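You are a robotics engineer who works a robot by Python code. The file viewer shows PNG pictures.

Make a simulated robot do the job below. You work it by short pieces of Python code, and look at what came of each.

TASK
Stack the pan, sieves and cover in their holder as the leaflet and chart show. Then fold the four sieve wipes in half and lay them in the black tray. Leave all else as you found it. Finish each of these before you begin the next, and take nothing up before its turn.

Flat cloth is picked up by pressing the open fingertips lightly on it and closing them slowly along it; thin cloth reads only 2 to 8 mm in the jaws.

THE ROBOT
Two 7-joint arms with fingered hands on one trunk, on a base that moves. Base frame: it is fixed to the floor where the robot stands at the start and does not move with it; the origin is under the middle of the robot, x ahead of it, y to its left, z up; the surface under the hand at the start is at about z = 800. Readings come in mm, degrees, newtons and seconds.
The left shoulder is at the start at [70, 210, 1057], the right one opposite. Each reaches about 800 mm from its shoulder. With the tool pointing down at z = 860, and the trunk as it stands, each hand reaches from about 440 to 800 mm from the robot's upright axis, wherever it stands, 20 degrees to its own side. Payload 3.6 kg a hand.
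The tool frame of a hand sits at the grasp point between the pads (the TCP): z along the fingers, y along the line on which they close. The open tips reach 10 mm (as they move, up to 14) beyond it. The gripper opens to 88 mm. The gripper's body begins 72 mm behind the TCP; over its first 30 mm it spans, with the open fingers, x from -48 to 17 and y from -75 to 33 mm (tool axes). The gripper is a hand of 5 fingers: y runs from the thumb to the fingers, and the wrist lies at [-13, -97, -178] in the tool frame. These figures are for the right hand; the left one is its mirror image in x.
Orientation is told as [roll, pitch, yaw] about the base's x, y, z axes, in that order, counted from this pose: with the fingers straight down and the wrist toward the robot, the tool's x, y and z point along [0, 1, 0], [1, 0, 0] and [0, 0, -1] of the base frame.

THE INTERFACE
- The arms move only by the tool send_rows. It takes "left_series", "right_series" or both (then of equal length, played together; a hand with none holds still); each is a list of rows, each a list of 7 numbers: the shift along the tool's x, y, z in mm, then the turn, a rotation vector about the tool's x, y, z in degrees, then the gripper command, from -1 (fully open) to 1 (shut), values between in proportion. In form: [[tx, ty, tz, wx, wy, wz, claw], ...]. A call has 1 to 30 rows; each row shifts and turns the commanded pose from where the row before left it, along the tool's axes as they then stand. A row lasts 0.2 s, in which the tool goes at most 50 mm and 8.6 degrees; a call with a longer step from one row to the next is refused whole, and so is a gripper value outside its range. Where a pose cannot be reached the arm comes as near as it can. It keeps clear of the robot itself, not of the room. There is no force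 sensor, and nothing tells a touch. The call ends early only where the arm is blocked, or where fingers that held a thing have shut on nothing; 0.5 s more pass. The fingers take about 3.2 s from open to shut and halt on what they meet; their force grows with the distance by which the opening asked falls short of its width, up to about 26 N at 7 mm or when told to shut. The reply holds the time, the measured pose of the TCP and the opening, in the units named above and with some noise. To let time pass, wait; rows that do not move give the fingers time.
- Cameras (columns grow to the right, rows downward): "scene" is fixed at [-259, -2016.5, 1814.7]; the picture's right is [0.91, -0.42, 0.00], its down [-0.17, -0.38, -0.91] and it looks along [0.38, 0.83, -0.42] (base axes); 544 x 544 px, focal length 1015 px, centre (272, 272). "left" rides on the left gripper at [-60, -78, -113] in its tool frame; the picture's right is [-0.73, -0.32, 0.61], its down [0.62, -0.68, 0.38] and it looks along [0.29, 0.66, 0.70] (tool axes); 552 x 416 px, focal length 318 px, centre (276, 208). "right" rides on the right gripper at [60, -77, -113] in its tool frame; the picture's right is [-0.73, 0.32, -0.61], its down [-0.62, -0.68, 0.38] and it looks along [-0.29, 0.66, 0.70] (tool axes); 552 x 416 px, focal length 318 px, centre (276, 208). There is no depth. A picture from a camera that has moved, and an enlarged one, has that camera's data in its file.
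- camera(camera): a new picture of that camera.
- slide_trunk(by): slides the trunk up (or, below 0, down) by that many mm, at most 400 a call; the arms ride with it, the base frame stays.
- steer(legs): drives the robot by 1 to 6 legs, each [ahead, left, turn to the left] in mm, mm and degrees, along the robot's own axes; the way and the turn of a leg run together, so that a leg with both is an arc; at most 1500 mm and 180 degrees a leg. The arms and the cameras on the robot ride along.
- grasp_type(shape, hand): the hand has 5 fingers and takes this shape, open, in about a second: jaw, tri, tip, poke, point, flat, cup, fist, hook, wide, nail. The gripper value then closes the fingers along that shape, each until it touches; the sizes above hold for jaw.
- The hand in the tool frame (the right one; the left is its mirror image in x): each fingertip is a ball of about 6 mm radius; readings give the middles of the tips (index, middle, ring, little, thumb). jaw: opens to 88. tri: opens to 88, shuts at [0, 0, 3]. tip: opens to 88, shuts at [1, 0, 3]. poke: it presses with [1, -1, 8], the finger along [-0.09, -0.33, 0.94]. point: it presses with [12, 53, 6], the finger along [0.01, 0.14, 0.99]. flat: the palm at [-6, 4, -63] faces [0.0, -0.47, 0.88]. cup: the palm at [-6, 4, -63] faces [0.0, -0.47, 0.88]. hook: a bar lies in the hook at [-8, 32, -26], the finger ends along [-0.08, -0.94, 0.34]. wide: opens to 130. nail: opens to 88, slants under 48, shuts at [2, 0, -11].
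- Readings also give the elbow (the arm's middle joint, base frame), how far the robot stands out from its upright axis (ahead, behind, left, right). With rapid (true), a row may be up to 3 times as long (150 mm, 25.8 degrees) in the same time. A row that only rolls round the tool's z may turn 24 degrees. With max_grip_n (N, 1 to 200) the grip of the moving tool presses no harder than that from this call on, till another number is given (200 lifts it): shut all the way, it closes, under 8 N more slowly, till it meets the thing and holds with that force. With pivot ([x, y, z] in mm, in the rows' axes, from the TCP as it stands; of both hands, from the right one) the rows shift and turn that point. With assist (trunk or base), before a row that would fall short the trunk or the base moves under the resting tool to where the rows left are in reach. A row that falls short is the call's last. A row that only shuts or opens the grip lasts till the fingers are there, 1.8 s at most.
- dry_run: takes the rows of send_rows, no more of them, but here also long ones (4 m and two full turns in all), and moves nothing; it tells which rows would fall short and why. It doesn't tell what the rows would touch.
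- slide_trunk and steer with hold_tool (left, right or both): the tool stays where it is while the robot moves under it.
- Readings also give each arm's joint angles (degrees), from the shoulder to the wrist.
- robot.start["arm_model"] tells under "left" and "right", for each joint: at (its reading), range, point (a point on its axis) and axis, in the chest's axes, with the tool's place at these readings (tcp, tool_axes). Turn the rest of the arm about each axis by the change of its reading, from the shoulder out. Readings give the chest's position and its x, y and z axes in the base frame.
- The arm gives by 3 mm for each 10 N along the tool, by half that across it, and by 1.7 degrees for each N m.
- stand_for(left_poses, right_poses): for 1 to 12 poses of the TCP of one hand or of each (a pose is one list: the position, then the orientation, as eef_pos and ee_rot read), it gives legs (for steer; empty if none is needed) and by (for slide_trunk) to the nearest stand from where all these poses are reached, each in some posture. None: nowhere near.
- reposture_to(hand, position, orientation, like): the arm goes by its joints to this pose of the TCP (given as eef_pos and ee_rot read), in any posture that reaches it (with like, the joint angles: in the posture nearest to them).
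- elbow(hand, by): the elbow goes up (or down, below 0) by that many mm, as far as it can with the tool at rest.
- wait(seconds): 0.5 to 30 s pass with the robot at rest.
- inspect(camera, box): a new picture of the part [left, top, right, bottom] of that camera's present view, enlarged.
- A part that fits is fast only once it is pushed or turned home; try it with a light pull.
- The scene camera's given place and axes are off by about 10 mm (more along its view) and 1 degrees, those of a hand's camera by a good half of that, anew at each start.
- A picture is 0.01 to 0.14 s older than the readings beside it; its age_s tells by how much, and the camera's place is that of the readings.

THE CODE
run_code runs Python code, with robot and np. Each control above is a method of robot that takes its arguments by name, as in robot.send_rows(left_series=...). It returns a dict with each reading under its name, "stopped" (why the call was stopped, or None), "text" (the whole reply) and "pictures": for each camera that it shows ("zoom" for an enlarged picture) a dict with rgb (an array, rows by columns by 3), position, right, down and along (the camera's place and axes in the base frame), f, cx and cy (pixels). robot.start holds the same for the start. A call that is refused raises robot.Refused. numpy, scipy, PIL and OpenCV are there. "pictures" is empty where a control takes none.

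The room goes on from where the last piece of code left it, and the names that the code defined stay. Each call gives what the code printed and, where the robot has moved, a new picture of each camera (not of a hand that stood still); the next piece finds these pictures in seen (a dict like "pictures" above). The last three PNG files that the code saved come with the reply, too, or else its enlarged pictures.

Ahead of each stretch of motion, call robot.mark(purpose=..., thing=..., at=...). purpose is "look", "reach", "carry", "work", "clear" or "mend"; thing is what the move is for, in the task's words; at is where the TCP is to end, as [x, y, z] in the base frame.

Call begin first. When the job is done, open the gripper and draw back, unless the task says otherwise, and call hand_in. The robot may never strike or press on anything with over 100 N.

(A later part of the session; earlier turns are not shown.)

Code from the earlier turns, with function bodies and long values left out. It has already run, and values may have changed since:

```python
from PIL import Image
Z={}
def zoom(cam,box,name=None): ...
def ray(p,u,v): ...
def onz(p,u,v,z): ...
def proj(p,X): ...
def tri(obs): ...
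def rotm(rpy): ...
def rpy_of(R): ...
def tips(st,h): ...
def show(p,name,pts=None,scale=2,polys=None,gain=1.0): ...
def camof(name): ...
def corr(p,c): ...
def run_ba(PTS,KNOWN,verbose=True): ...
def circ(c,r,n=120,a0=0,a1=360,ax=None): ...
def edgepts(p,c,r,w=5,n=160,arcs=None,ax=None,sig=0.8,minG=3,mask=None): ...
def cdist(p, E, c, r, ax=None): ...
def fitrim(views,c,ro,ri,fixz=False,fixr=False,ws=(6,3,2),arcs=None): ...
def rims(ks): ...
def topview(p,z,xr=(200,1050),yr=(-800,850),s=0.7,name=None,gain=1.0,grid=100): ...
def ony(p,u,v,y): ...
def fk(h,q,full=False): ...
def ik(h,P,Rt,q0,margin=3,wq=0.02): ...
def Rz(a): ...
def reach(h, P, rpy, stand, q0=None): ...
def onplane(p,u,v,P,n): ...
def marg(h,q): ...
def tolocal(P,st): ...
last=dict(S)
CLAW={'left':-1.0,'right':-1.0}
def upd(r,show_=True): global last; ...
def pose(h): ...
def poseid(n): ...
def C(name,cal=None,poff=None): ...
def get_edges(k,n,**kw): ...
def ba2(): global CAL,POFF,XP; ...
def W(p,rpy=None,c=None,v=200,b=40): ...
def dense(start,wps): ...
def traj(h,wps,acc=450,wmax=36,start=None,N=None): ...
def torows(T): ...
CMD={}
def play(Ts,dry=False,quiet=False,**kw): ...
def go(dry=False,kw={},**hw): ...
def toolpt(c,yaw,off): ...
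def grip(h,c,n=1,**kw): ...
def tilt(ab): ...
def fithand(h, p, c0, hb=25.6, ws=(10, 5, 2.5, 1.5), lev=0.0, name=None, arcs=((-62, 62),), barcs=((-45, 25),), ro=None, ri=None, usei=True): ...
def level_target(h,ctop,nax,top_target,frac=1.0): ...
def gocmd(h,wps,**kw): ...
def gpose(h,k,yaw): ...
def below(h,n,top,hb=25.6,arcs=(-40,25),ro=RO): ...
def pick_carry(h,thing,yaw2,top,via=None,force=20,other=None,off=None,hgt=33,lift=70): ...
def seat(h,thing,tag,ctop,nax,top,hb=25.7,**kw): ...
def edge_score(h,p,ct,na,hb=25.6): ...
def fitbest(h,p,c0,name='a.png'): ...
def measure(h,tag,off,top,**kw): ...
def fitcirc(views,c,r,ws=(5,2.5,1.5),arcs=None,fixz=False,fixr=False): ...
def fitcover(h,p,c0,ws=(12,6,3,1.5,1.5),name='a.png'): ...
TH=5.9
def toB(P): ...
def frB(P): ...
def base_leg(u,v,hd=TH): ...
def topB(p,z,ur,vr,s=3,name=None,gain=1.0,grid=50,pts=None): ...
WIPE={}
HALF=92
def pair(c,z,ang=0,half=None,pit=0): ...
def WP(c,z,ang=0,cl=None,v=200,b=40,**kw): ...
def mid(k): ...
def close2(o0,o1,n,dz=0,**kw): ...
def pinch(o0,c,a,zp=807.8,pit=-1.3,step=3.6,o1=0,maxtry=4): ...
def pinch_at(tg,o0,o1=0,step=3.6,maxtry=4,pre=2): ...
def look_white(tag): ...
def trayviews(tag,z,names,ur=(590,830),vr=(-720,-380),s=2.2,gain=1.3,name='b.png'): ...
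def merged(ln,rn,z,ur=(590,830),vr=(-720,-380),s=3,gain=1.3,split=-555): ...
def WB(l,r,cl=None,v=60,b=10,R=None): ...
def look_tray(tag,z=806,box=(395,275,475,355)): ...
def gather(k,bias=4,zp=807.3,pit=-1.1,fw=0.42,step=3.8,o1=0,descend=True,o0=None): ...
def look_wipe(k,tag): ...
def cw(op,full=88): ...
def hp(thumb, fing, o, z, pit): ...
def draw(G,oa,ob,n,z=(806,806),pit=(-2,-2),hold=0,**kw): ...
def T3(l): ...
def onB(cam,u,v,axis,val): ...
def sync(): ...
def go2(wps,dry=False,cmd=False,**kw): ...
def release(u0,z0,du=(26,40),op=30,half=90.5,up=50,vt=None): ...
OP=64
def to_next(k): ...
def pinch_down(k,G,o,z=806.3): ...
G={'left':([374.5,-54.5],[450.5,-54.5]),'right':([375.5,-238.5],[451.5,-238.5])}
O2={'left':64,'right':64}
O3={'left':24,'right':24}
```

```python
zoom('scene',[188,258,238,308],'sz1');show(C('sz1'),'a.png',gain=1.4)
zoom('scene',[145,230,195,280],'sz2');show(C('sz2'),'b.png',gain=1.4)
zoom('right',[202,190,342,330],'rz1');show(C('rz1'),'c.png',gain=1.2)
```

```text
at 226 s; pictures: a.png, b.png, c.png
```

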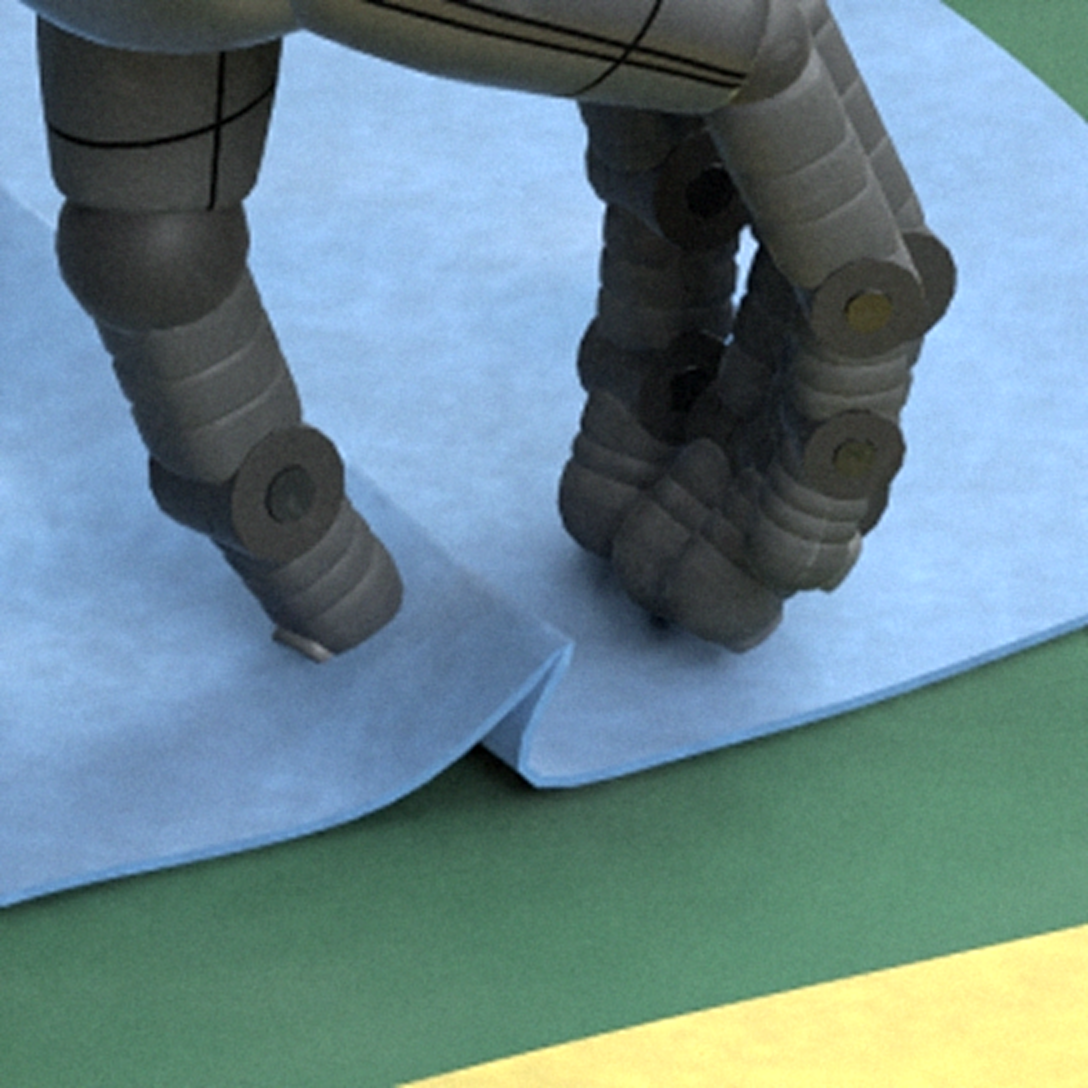

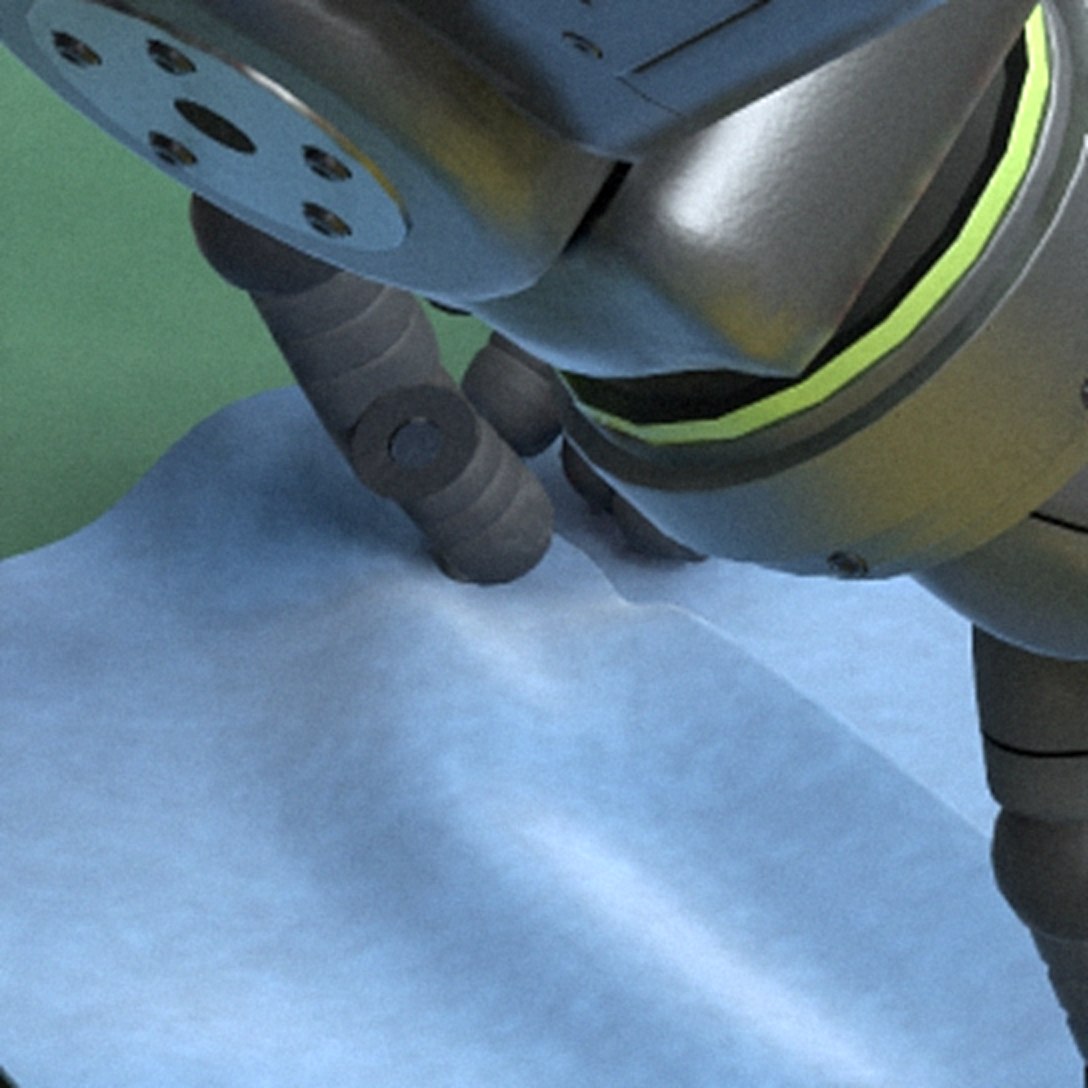

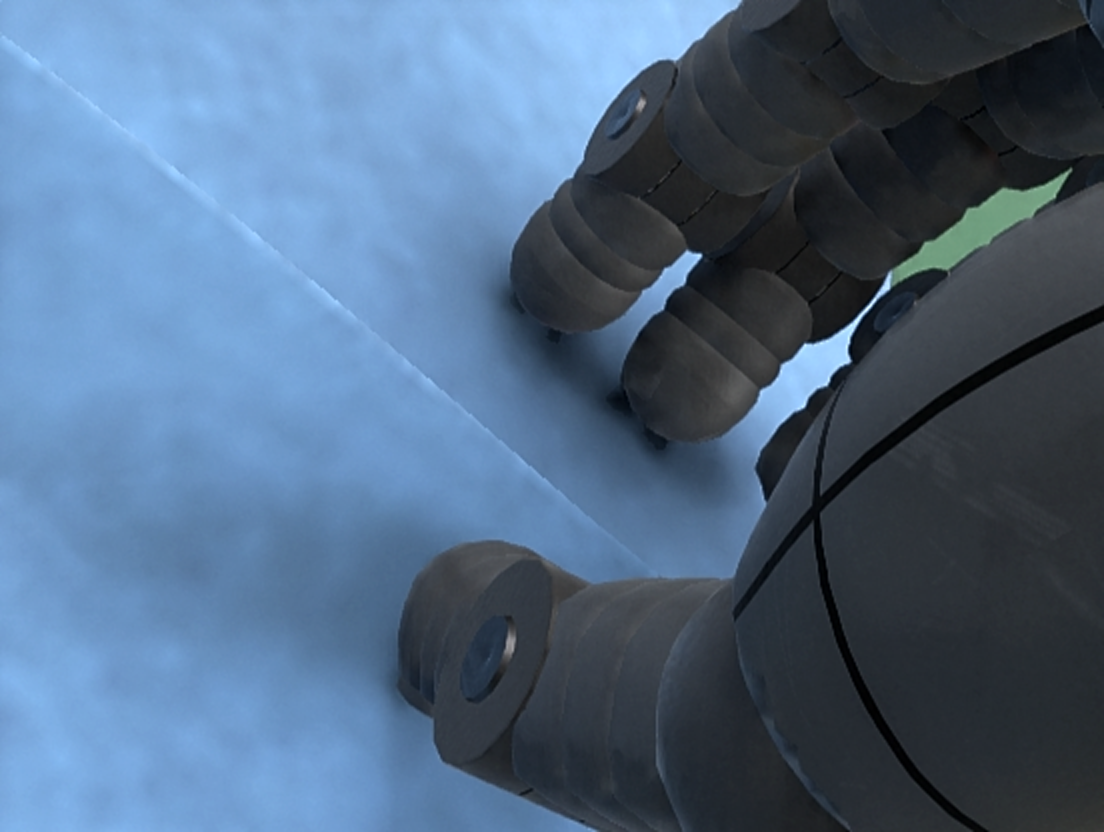

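```python
robot.mark(purpose='mend',thing='blue sieve wipe',at=frB([417,-54.5,808]).tolist())
GL={'left':G['left']}
r=draw(GL,{'left':24},{'left':55},7,z=(806.5,807),hold=1,max_grip_n=14)
import time;time.sleep(.6)
look_wipe('blue','b4')
zoom('left',[210,190,370,400],'lz1');show(C('lz1'),'c.png',gain=1.7)
```

```text
t 228.4 stopped None
left 44.6 [412.9 -54.  810.3] [-0.3, -1.5, 6.1] [[-4.7, 21.1, 2.5], [8.8, 25.7, 1.0], [22.7, 25.8, 0.3], [35.4, 27.3, -10.2], [-1.2, -33.0, 2.7]] [434.1 438.6 380. ]
at 229 s; pictures: scene, right, left, a.png, b.png, c.png
```

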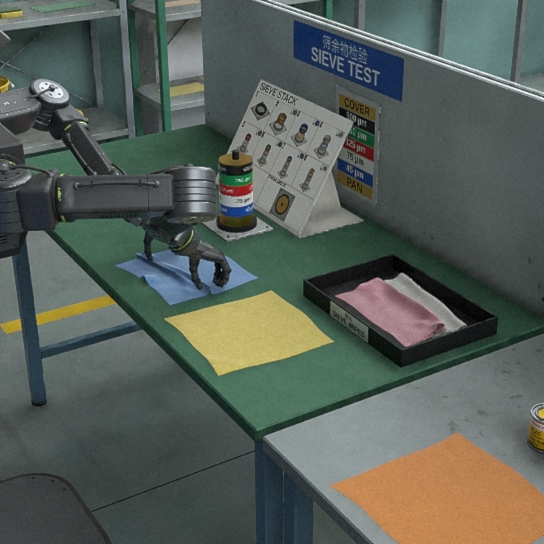

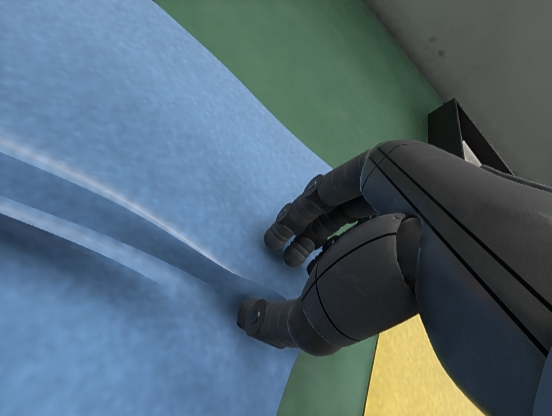

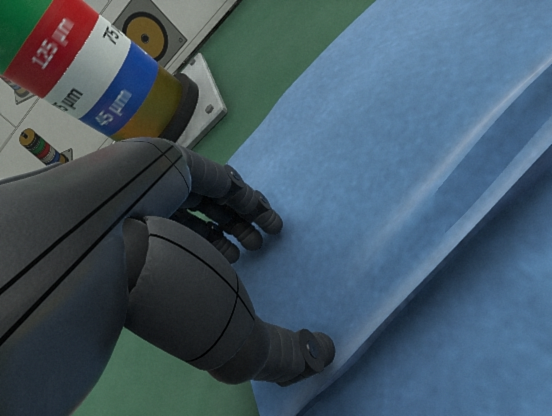

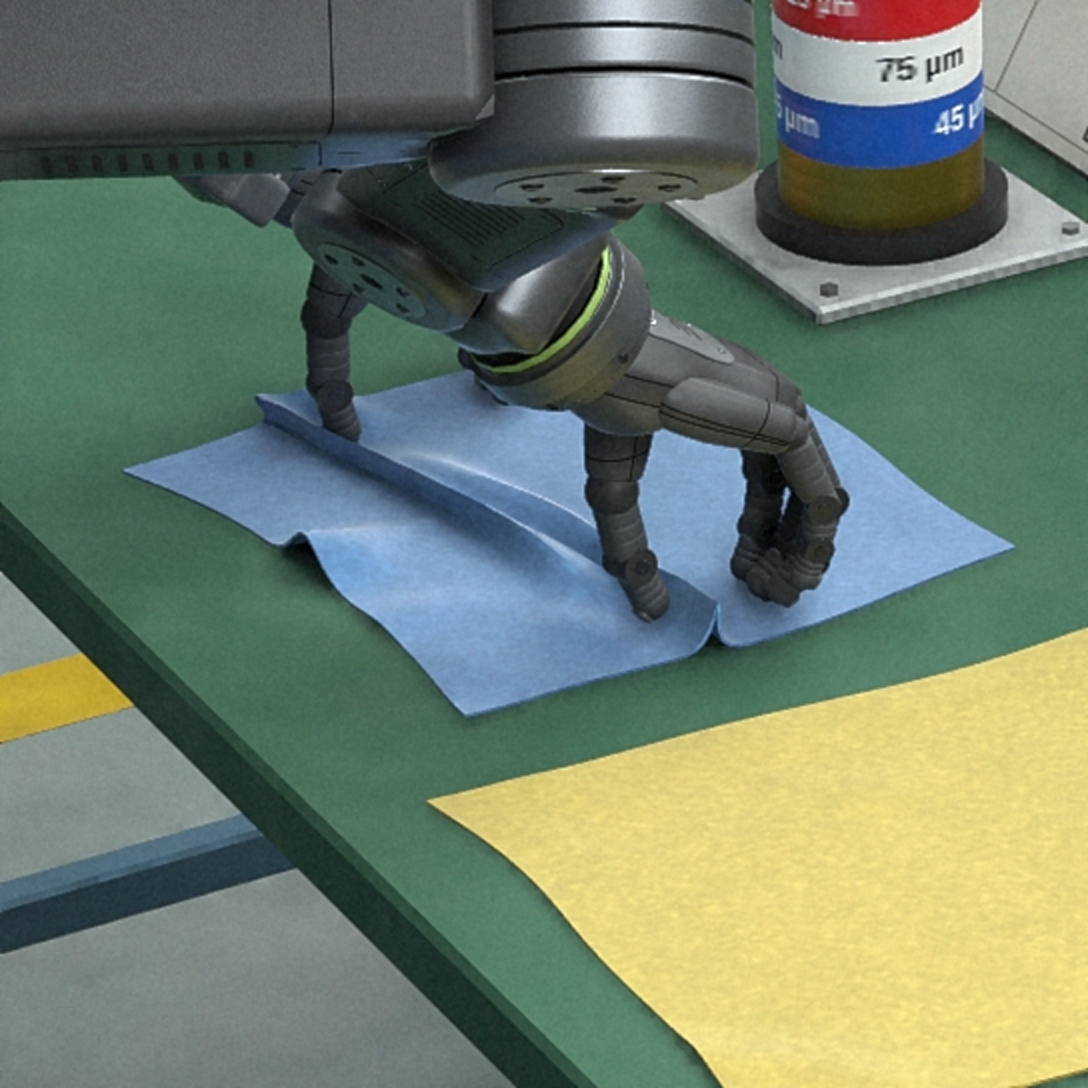

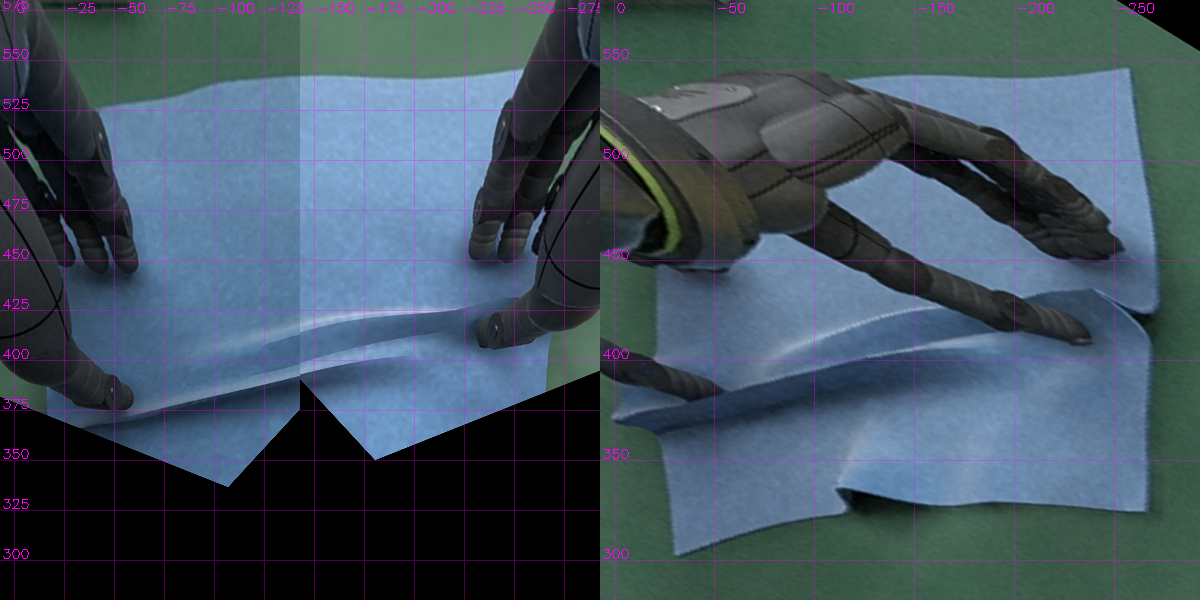

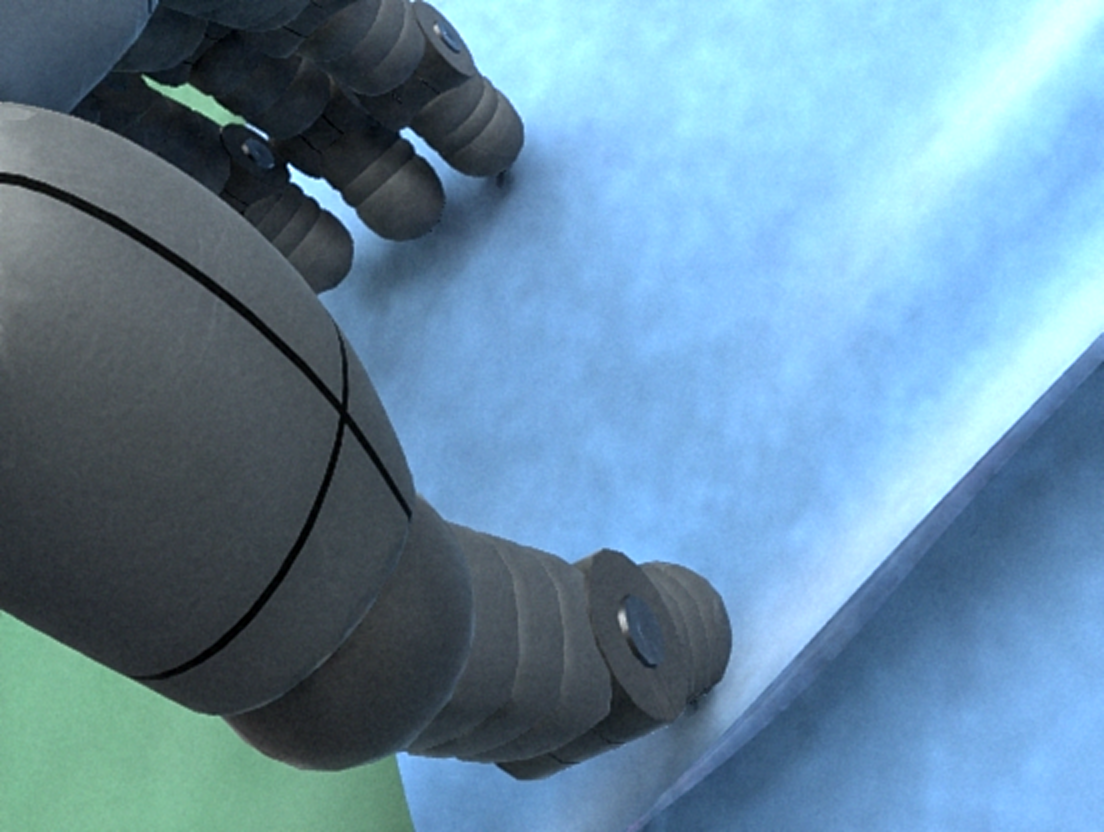

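```python
def draw2(tg,n,hold=0,**kw):
    # tg: hand -> (u,v,opening,z,pitch); straight from the commanded state
    from scipy.spatial.transform import Rotation as Ro,Slerp
    Ts={}
    for h,(u,v,o,z,pit) in tg.items():
        p0,R0=CMD[h];c0=CLAW[h];p1=frB([u,v,z]);R1=Rz(TH)@rotm([0,pit,0]);c1=cw(o)
        assert np.linalg.norm(p0-pose(h)[0])<12
        sl=Slerp([0,1],Ro.from_matrix([R0,R1]))
        Ts[h]=[(p0+(p1-p0)*s,sl(s).as_matrix(),c0+(c1-c0)*s) for s in list(np.linspace(0,1,n+1))+[1]*hold]
    r=play(Ts,quiet=True,**kw)
    if r['stopped']: sync()
    print('t',r['time'],r['stopped'])
    for h in tg: print(h,r[h+'_width'],toB(r[h+'_eef_pos']),r[h+'_ee_rot'],toB(tips(last,h))[[0,1,4]][:,[0,2]].round(1).tolist())
    return r
def look_pinch(k,tag):
    time.sleep(.5);look_wipe(k,tag)
    zoom('left',[210,190,350,330],'lz1');zoom('right',[202,190,342,330],'rz1')
    Image.fromarray(np.clip(np.hstack([Z['lz1']['rgb'],Z['rz1']['rgb']])*1.4,0,255).astype(np.uint8)).save('c.png')
robot.mark(purpose='work',thing='blue sieve wipe',at=frB([422,-146.5,808]).tolist())
r=draw2({'left':(414,-54.5,20,807,-.5),'right':(430,-238,15,807,-.5)},9,hold=1,max_grip_n=14)
look_pinch('blue','b5')
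```

```text
t 231.4 None
left 18.0 [415.1 -53.3 808.9] [-0.2, -1.2, 5.9] [[427.0, 807.8], [433.8, 806.2], [409.9, 808.2]]
right 10.8 [ 429.  -235.8  809.2] [0.0, -0.4, 6.1] [[437.5, 807.1], [438.1, 808.4], [423.3, 808.0]]
at 232 s; pictures: scene, right, left, a.png, b.png, c.png
```

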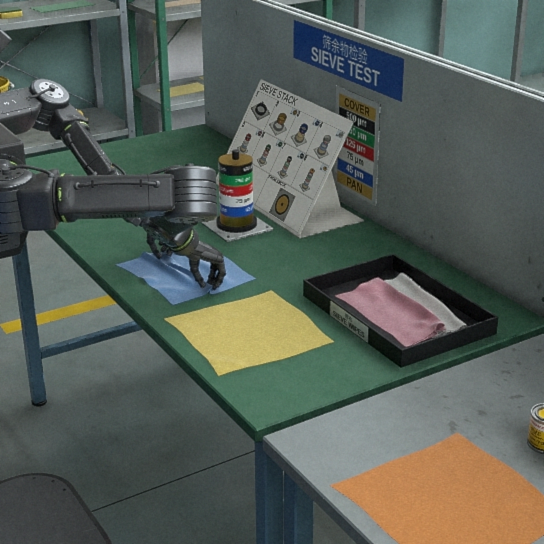

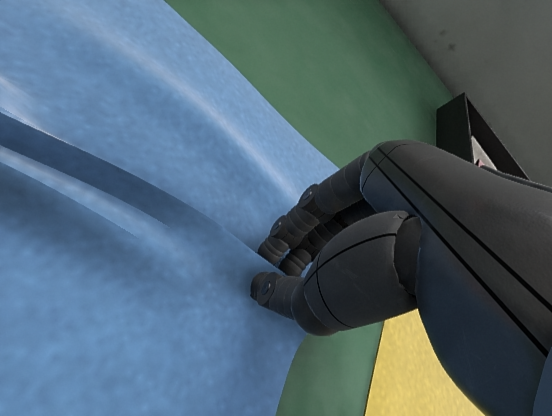

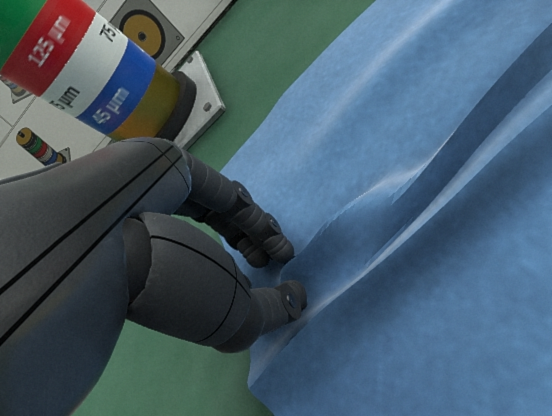

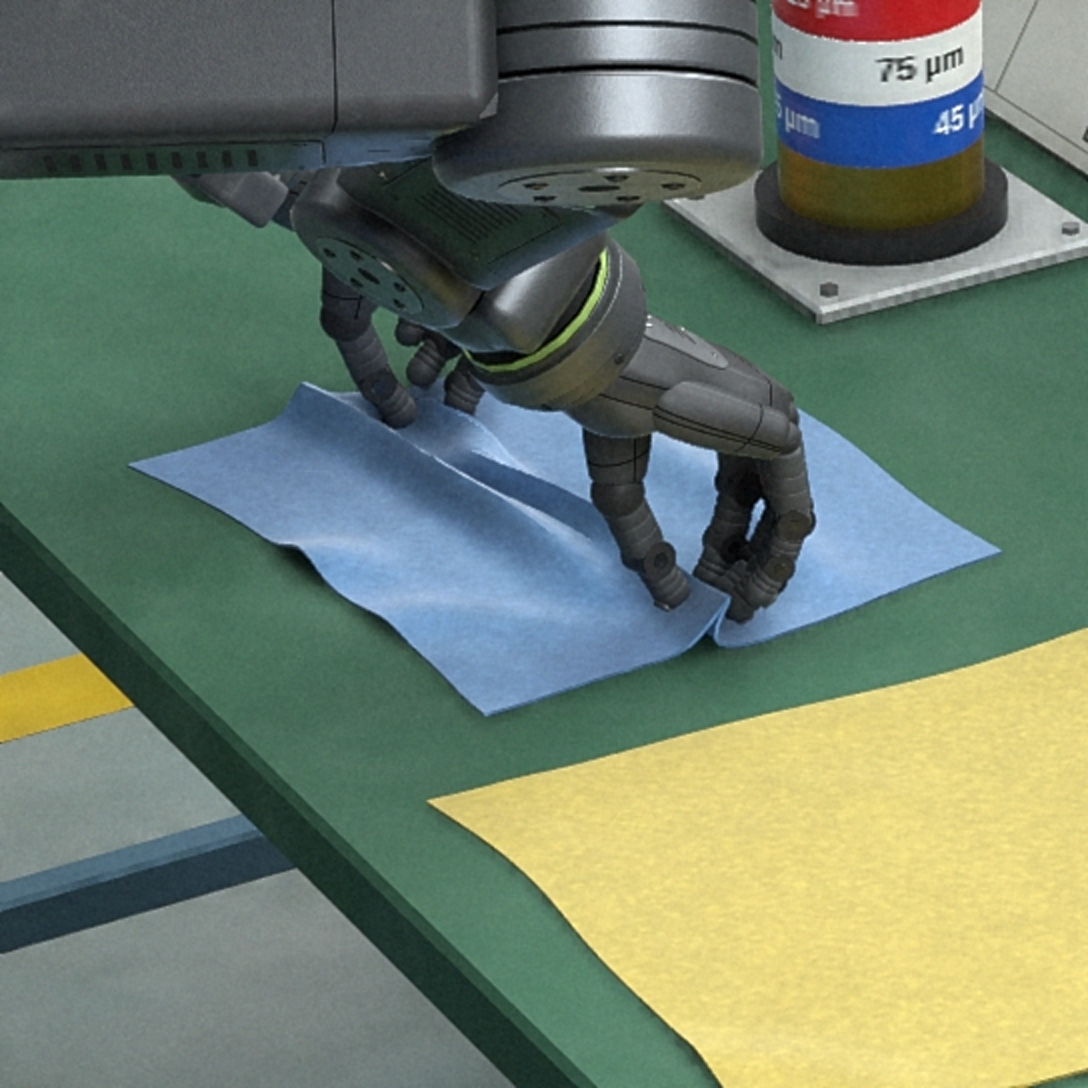

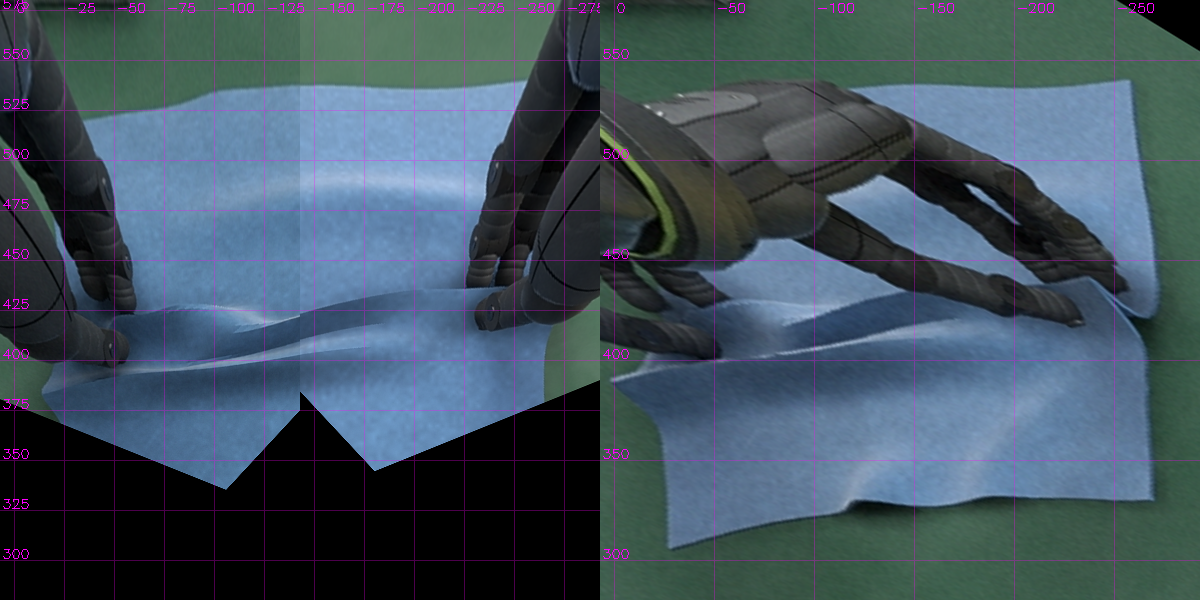

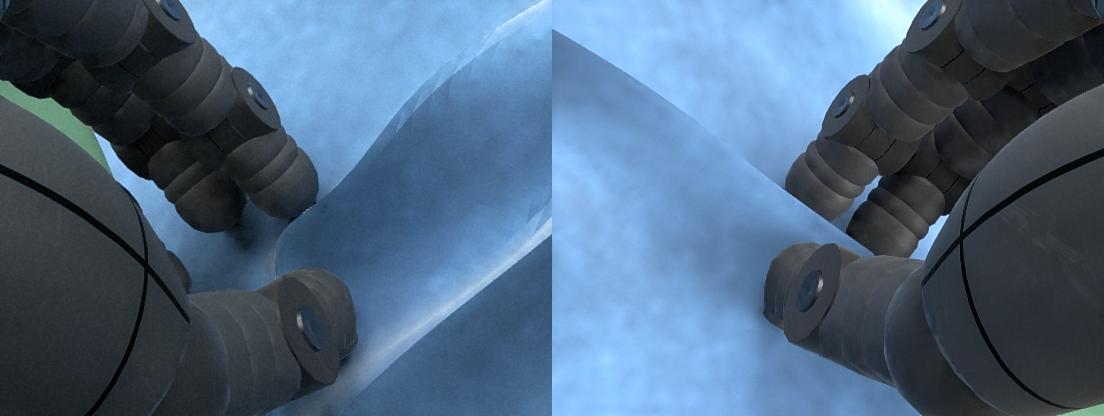

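```python
r=draw2({'left':(417,-54.5,0,806.6,-1),'right':(431,-238,0,807,-.5)},7,hold=2,max_grip_n=12)
look_pinch('blue','b6')
zoom('scene',[145,235,225,315],'sz2');show(C('sz2'),'a.png',gain=1.3)
```

```text
t 234.4 None
left 9.6 [417.1 -53.4 809. ] [-0.3, -1.4, 5.8] [[426.2, 806.2], [429.1, 807.3], [413.8, 808.0]]
right 5.0 [ 429.3 -236.   809.6] [0.0, -0.5, 6.0] [[437.1, 806.9], [436.6, 806.8], [424.7, 808.4]]
at 234 s; pictures: scene, left, b.png, c.png, a.png
```

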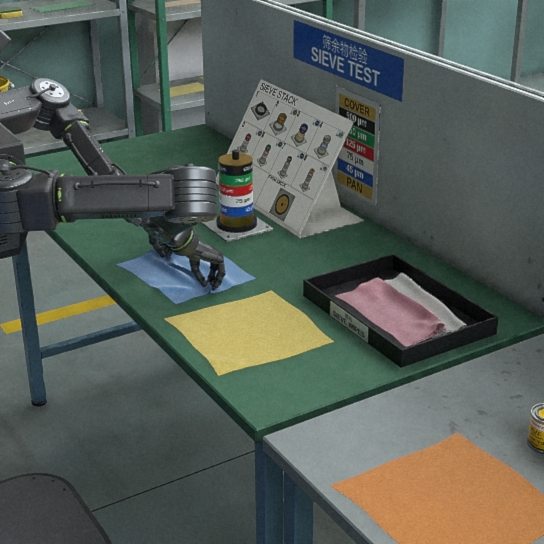

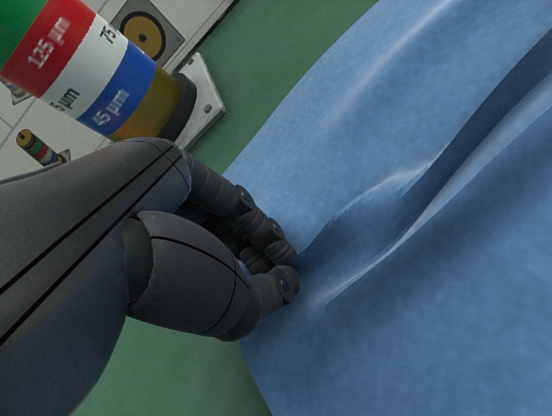

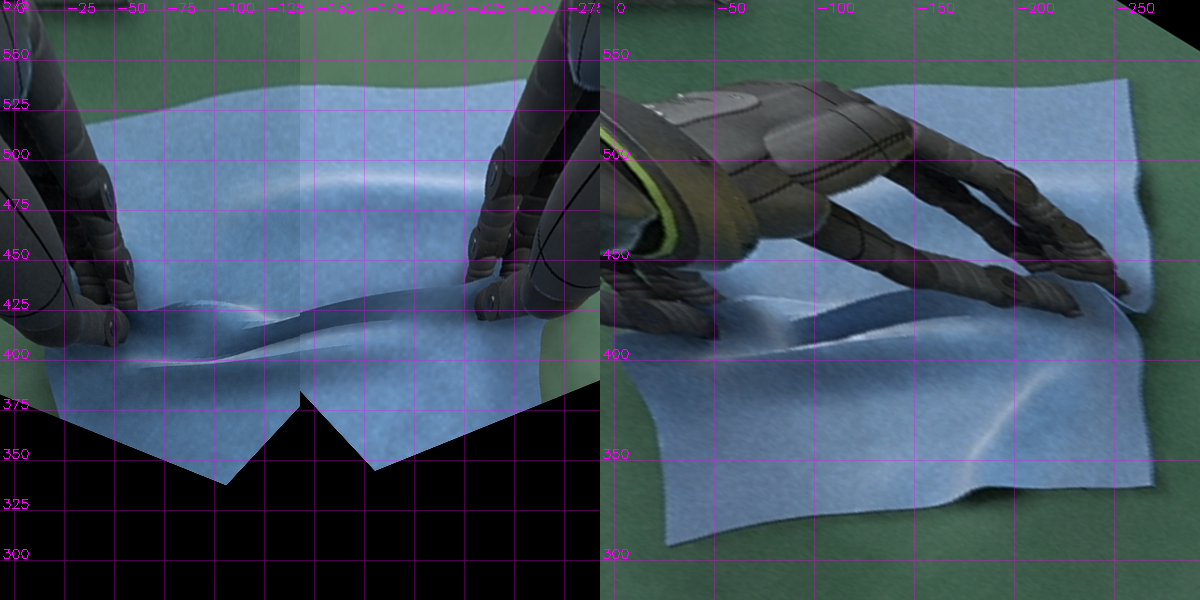

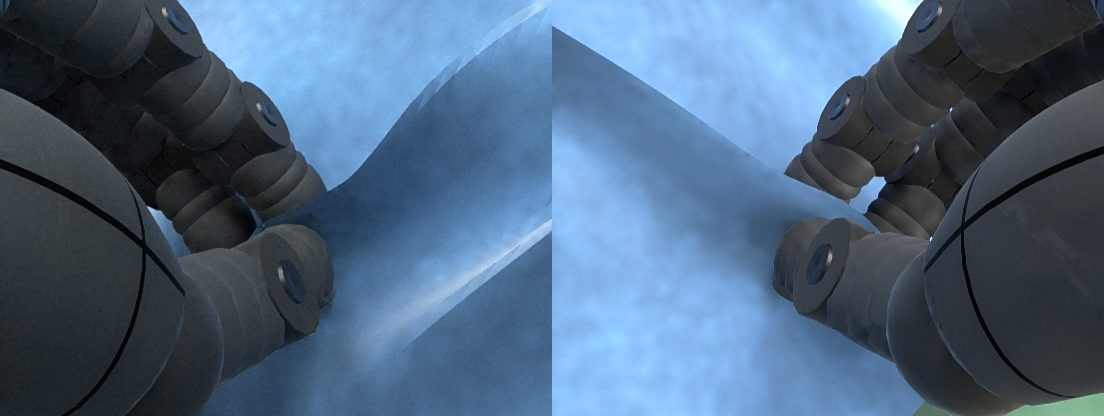

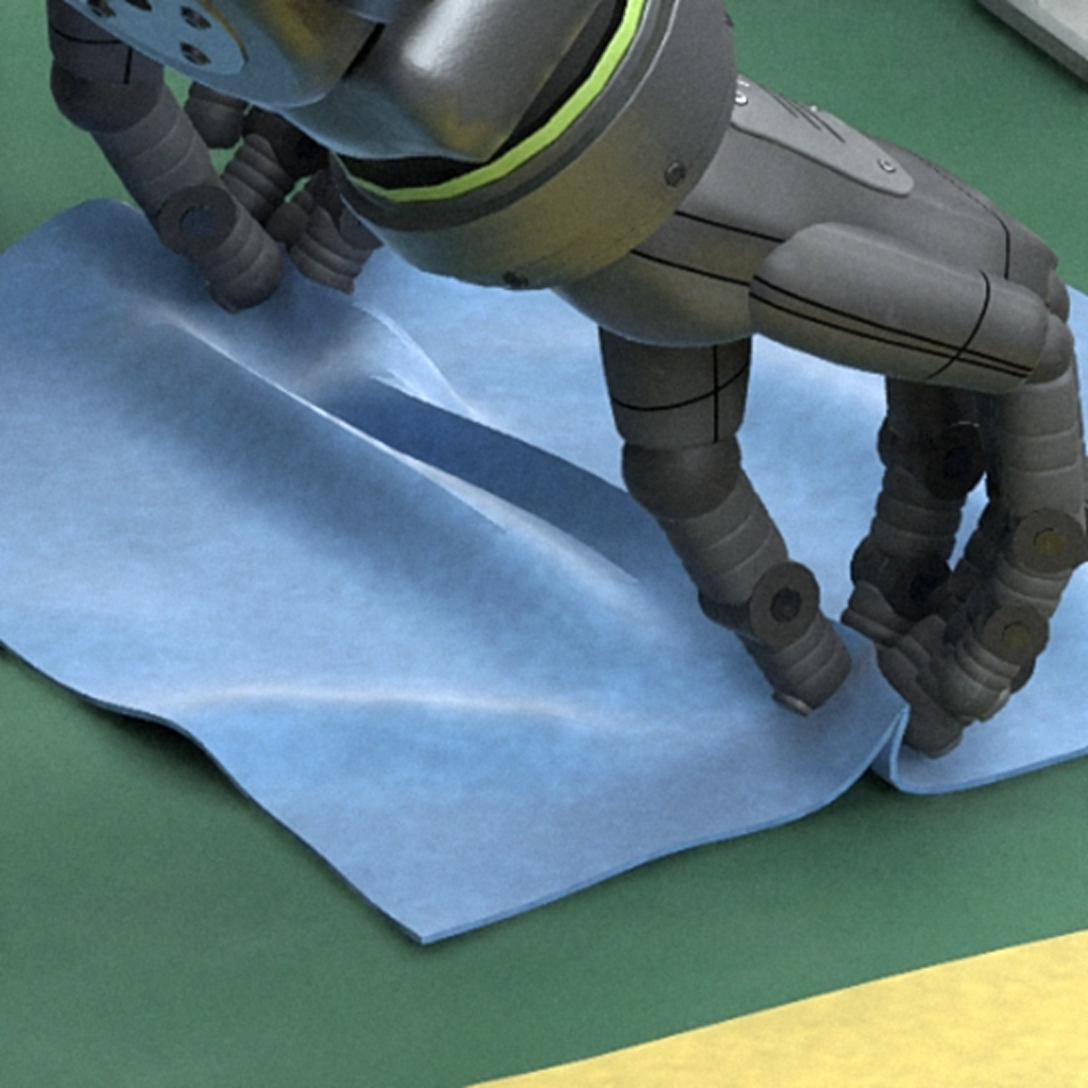

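```python
robot.mark(purpose='work',thing='blue sieve wipe',at=frB([423,-146,850]).tolist())
r=go2([WB([419,-54.5,850],[429,-237.5,850],1,60)],cmd=True,acc=250)
look_pinch('blue','b7')
zoom('scene',[110,200,270,320],'sz2');show(C('sz2'),'c.png',gain=1.3)
```

```text
t 236.0 stopped None
  left [422.1, -9.5, 849.0] [-0.1, 0.2, 6.0] w 5.8 q [94.0, 34.7, -116.8, 117.6, 41.0, -68.0, 100.0]
  right [450.0, -189.8, 850.5] [-0.1, -0.3, 6.0] w 0.6 q [99.0, 32.8, -122.5, 116.3, 42.1, -63.8, 102.6]
  base [-58.6, -148.3, 6.0] chest [-56.1, -148.9, 1141.6]
at 236 s; pictures: scene, right, left, a.png, b.png, c.png
```

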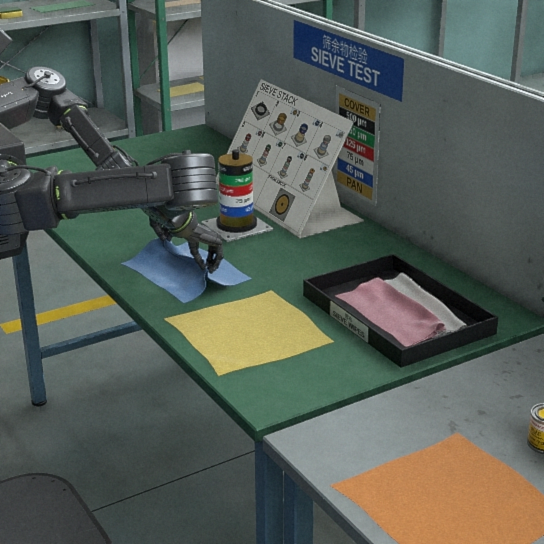

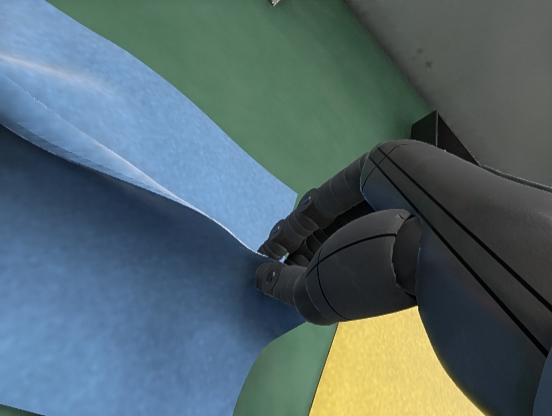

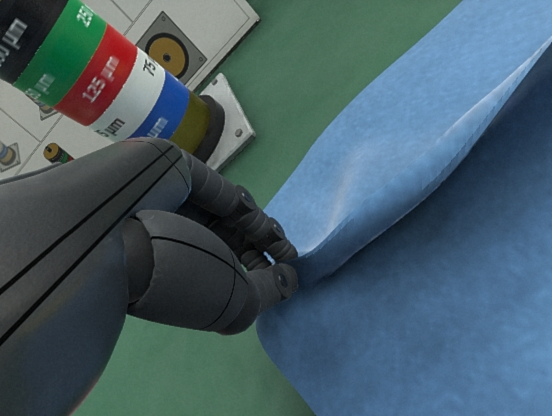

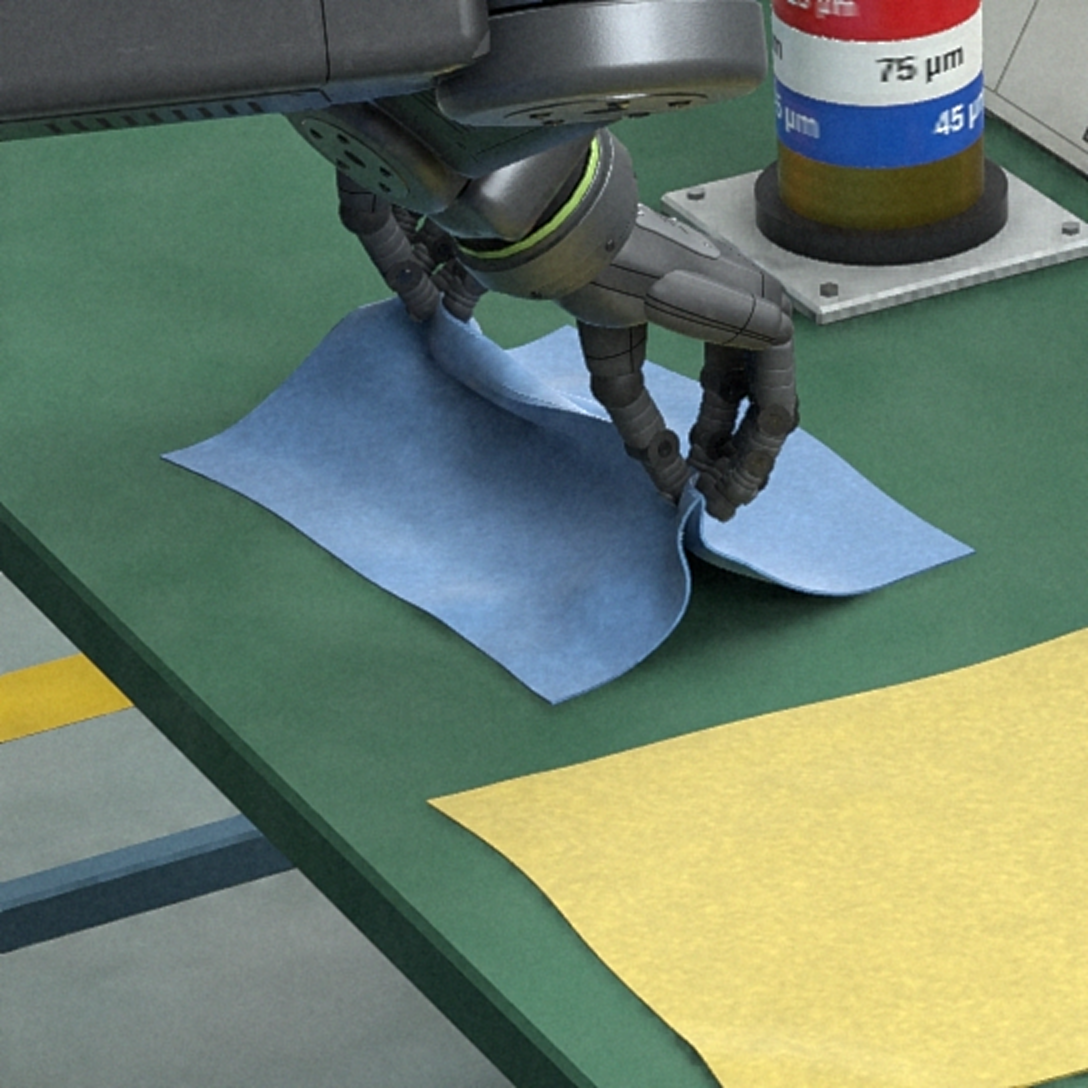

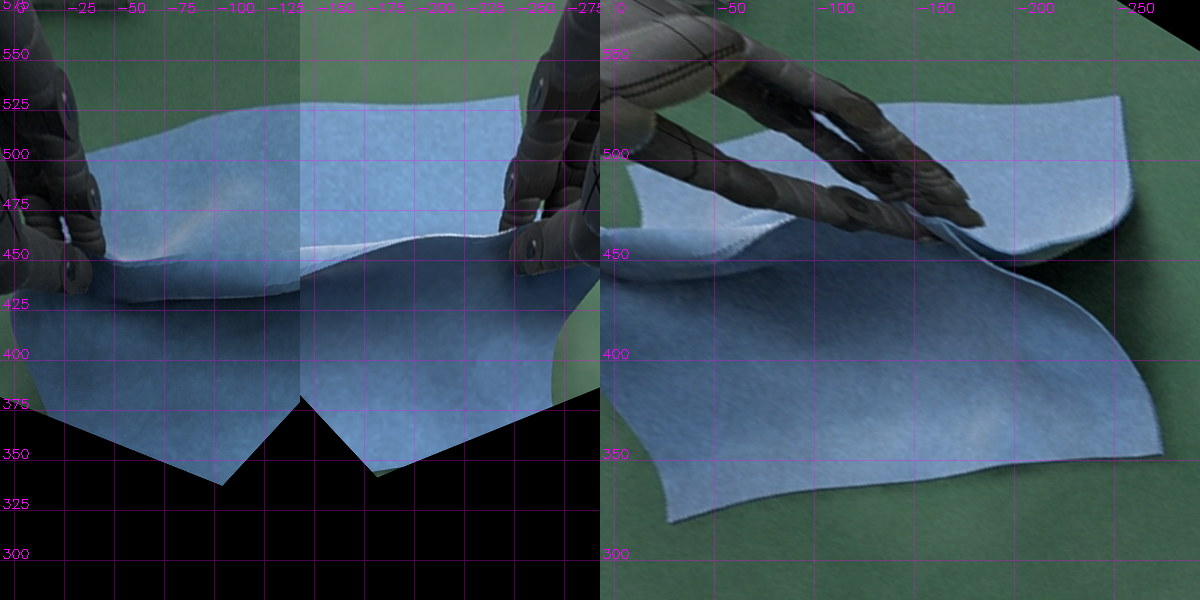

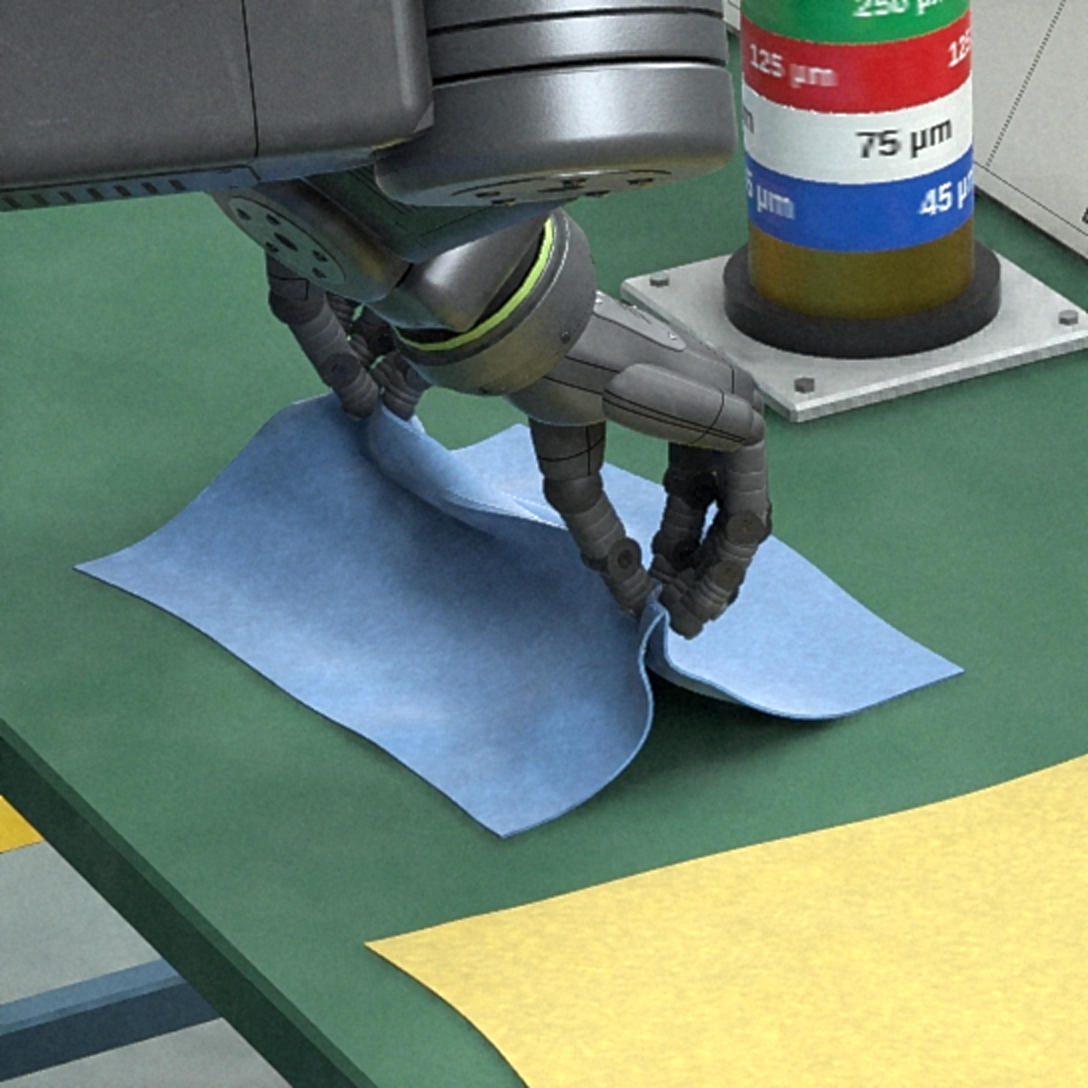

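```python
zoom('scene',[175,245,255,325],'sz3');show(C('sz3'),'a.png',gain=1.3)
zoom('scene',[115,215,215,315],'sz4');show(C('sz4'),'b.png',gain=1.3)
Image.fromarray(np.clip(np.hstack([Z['lb7']['rgb'],Z['rb7']['rgb']])*1.5,0,255).astype(np.uint8)).save('c.png')
```

```text
at 236 s; pictures: a.png, b.png, c.png
```

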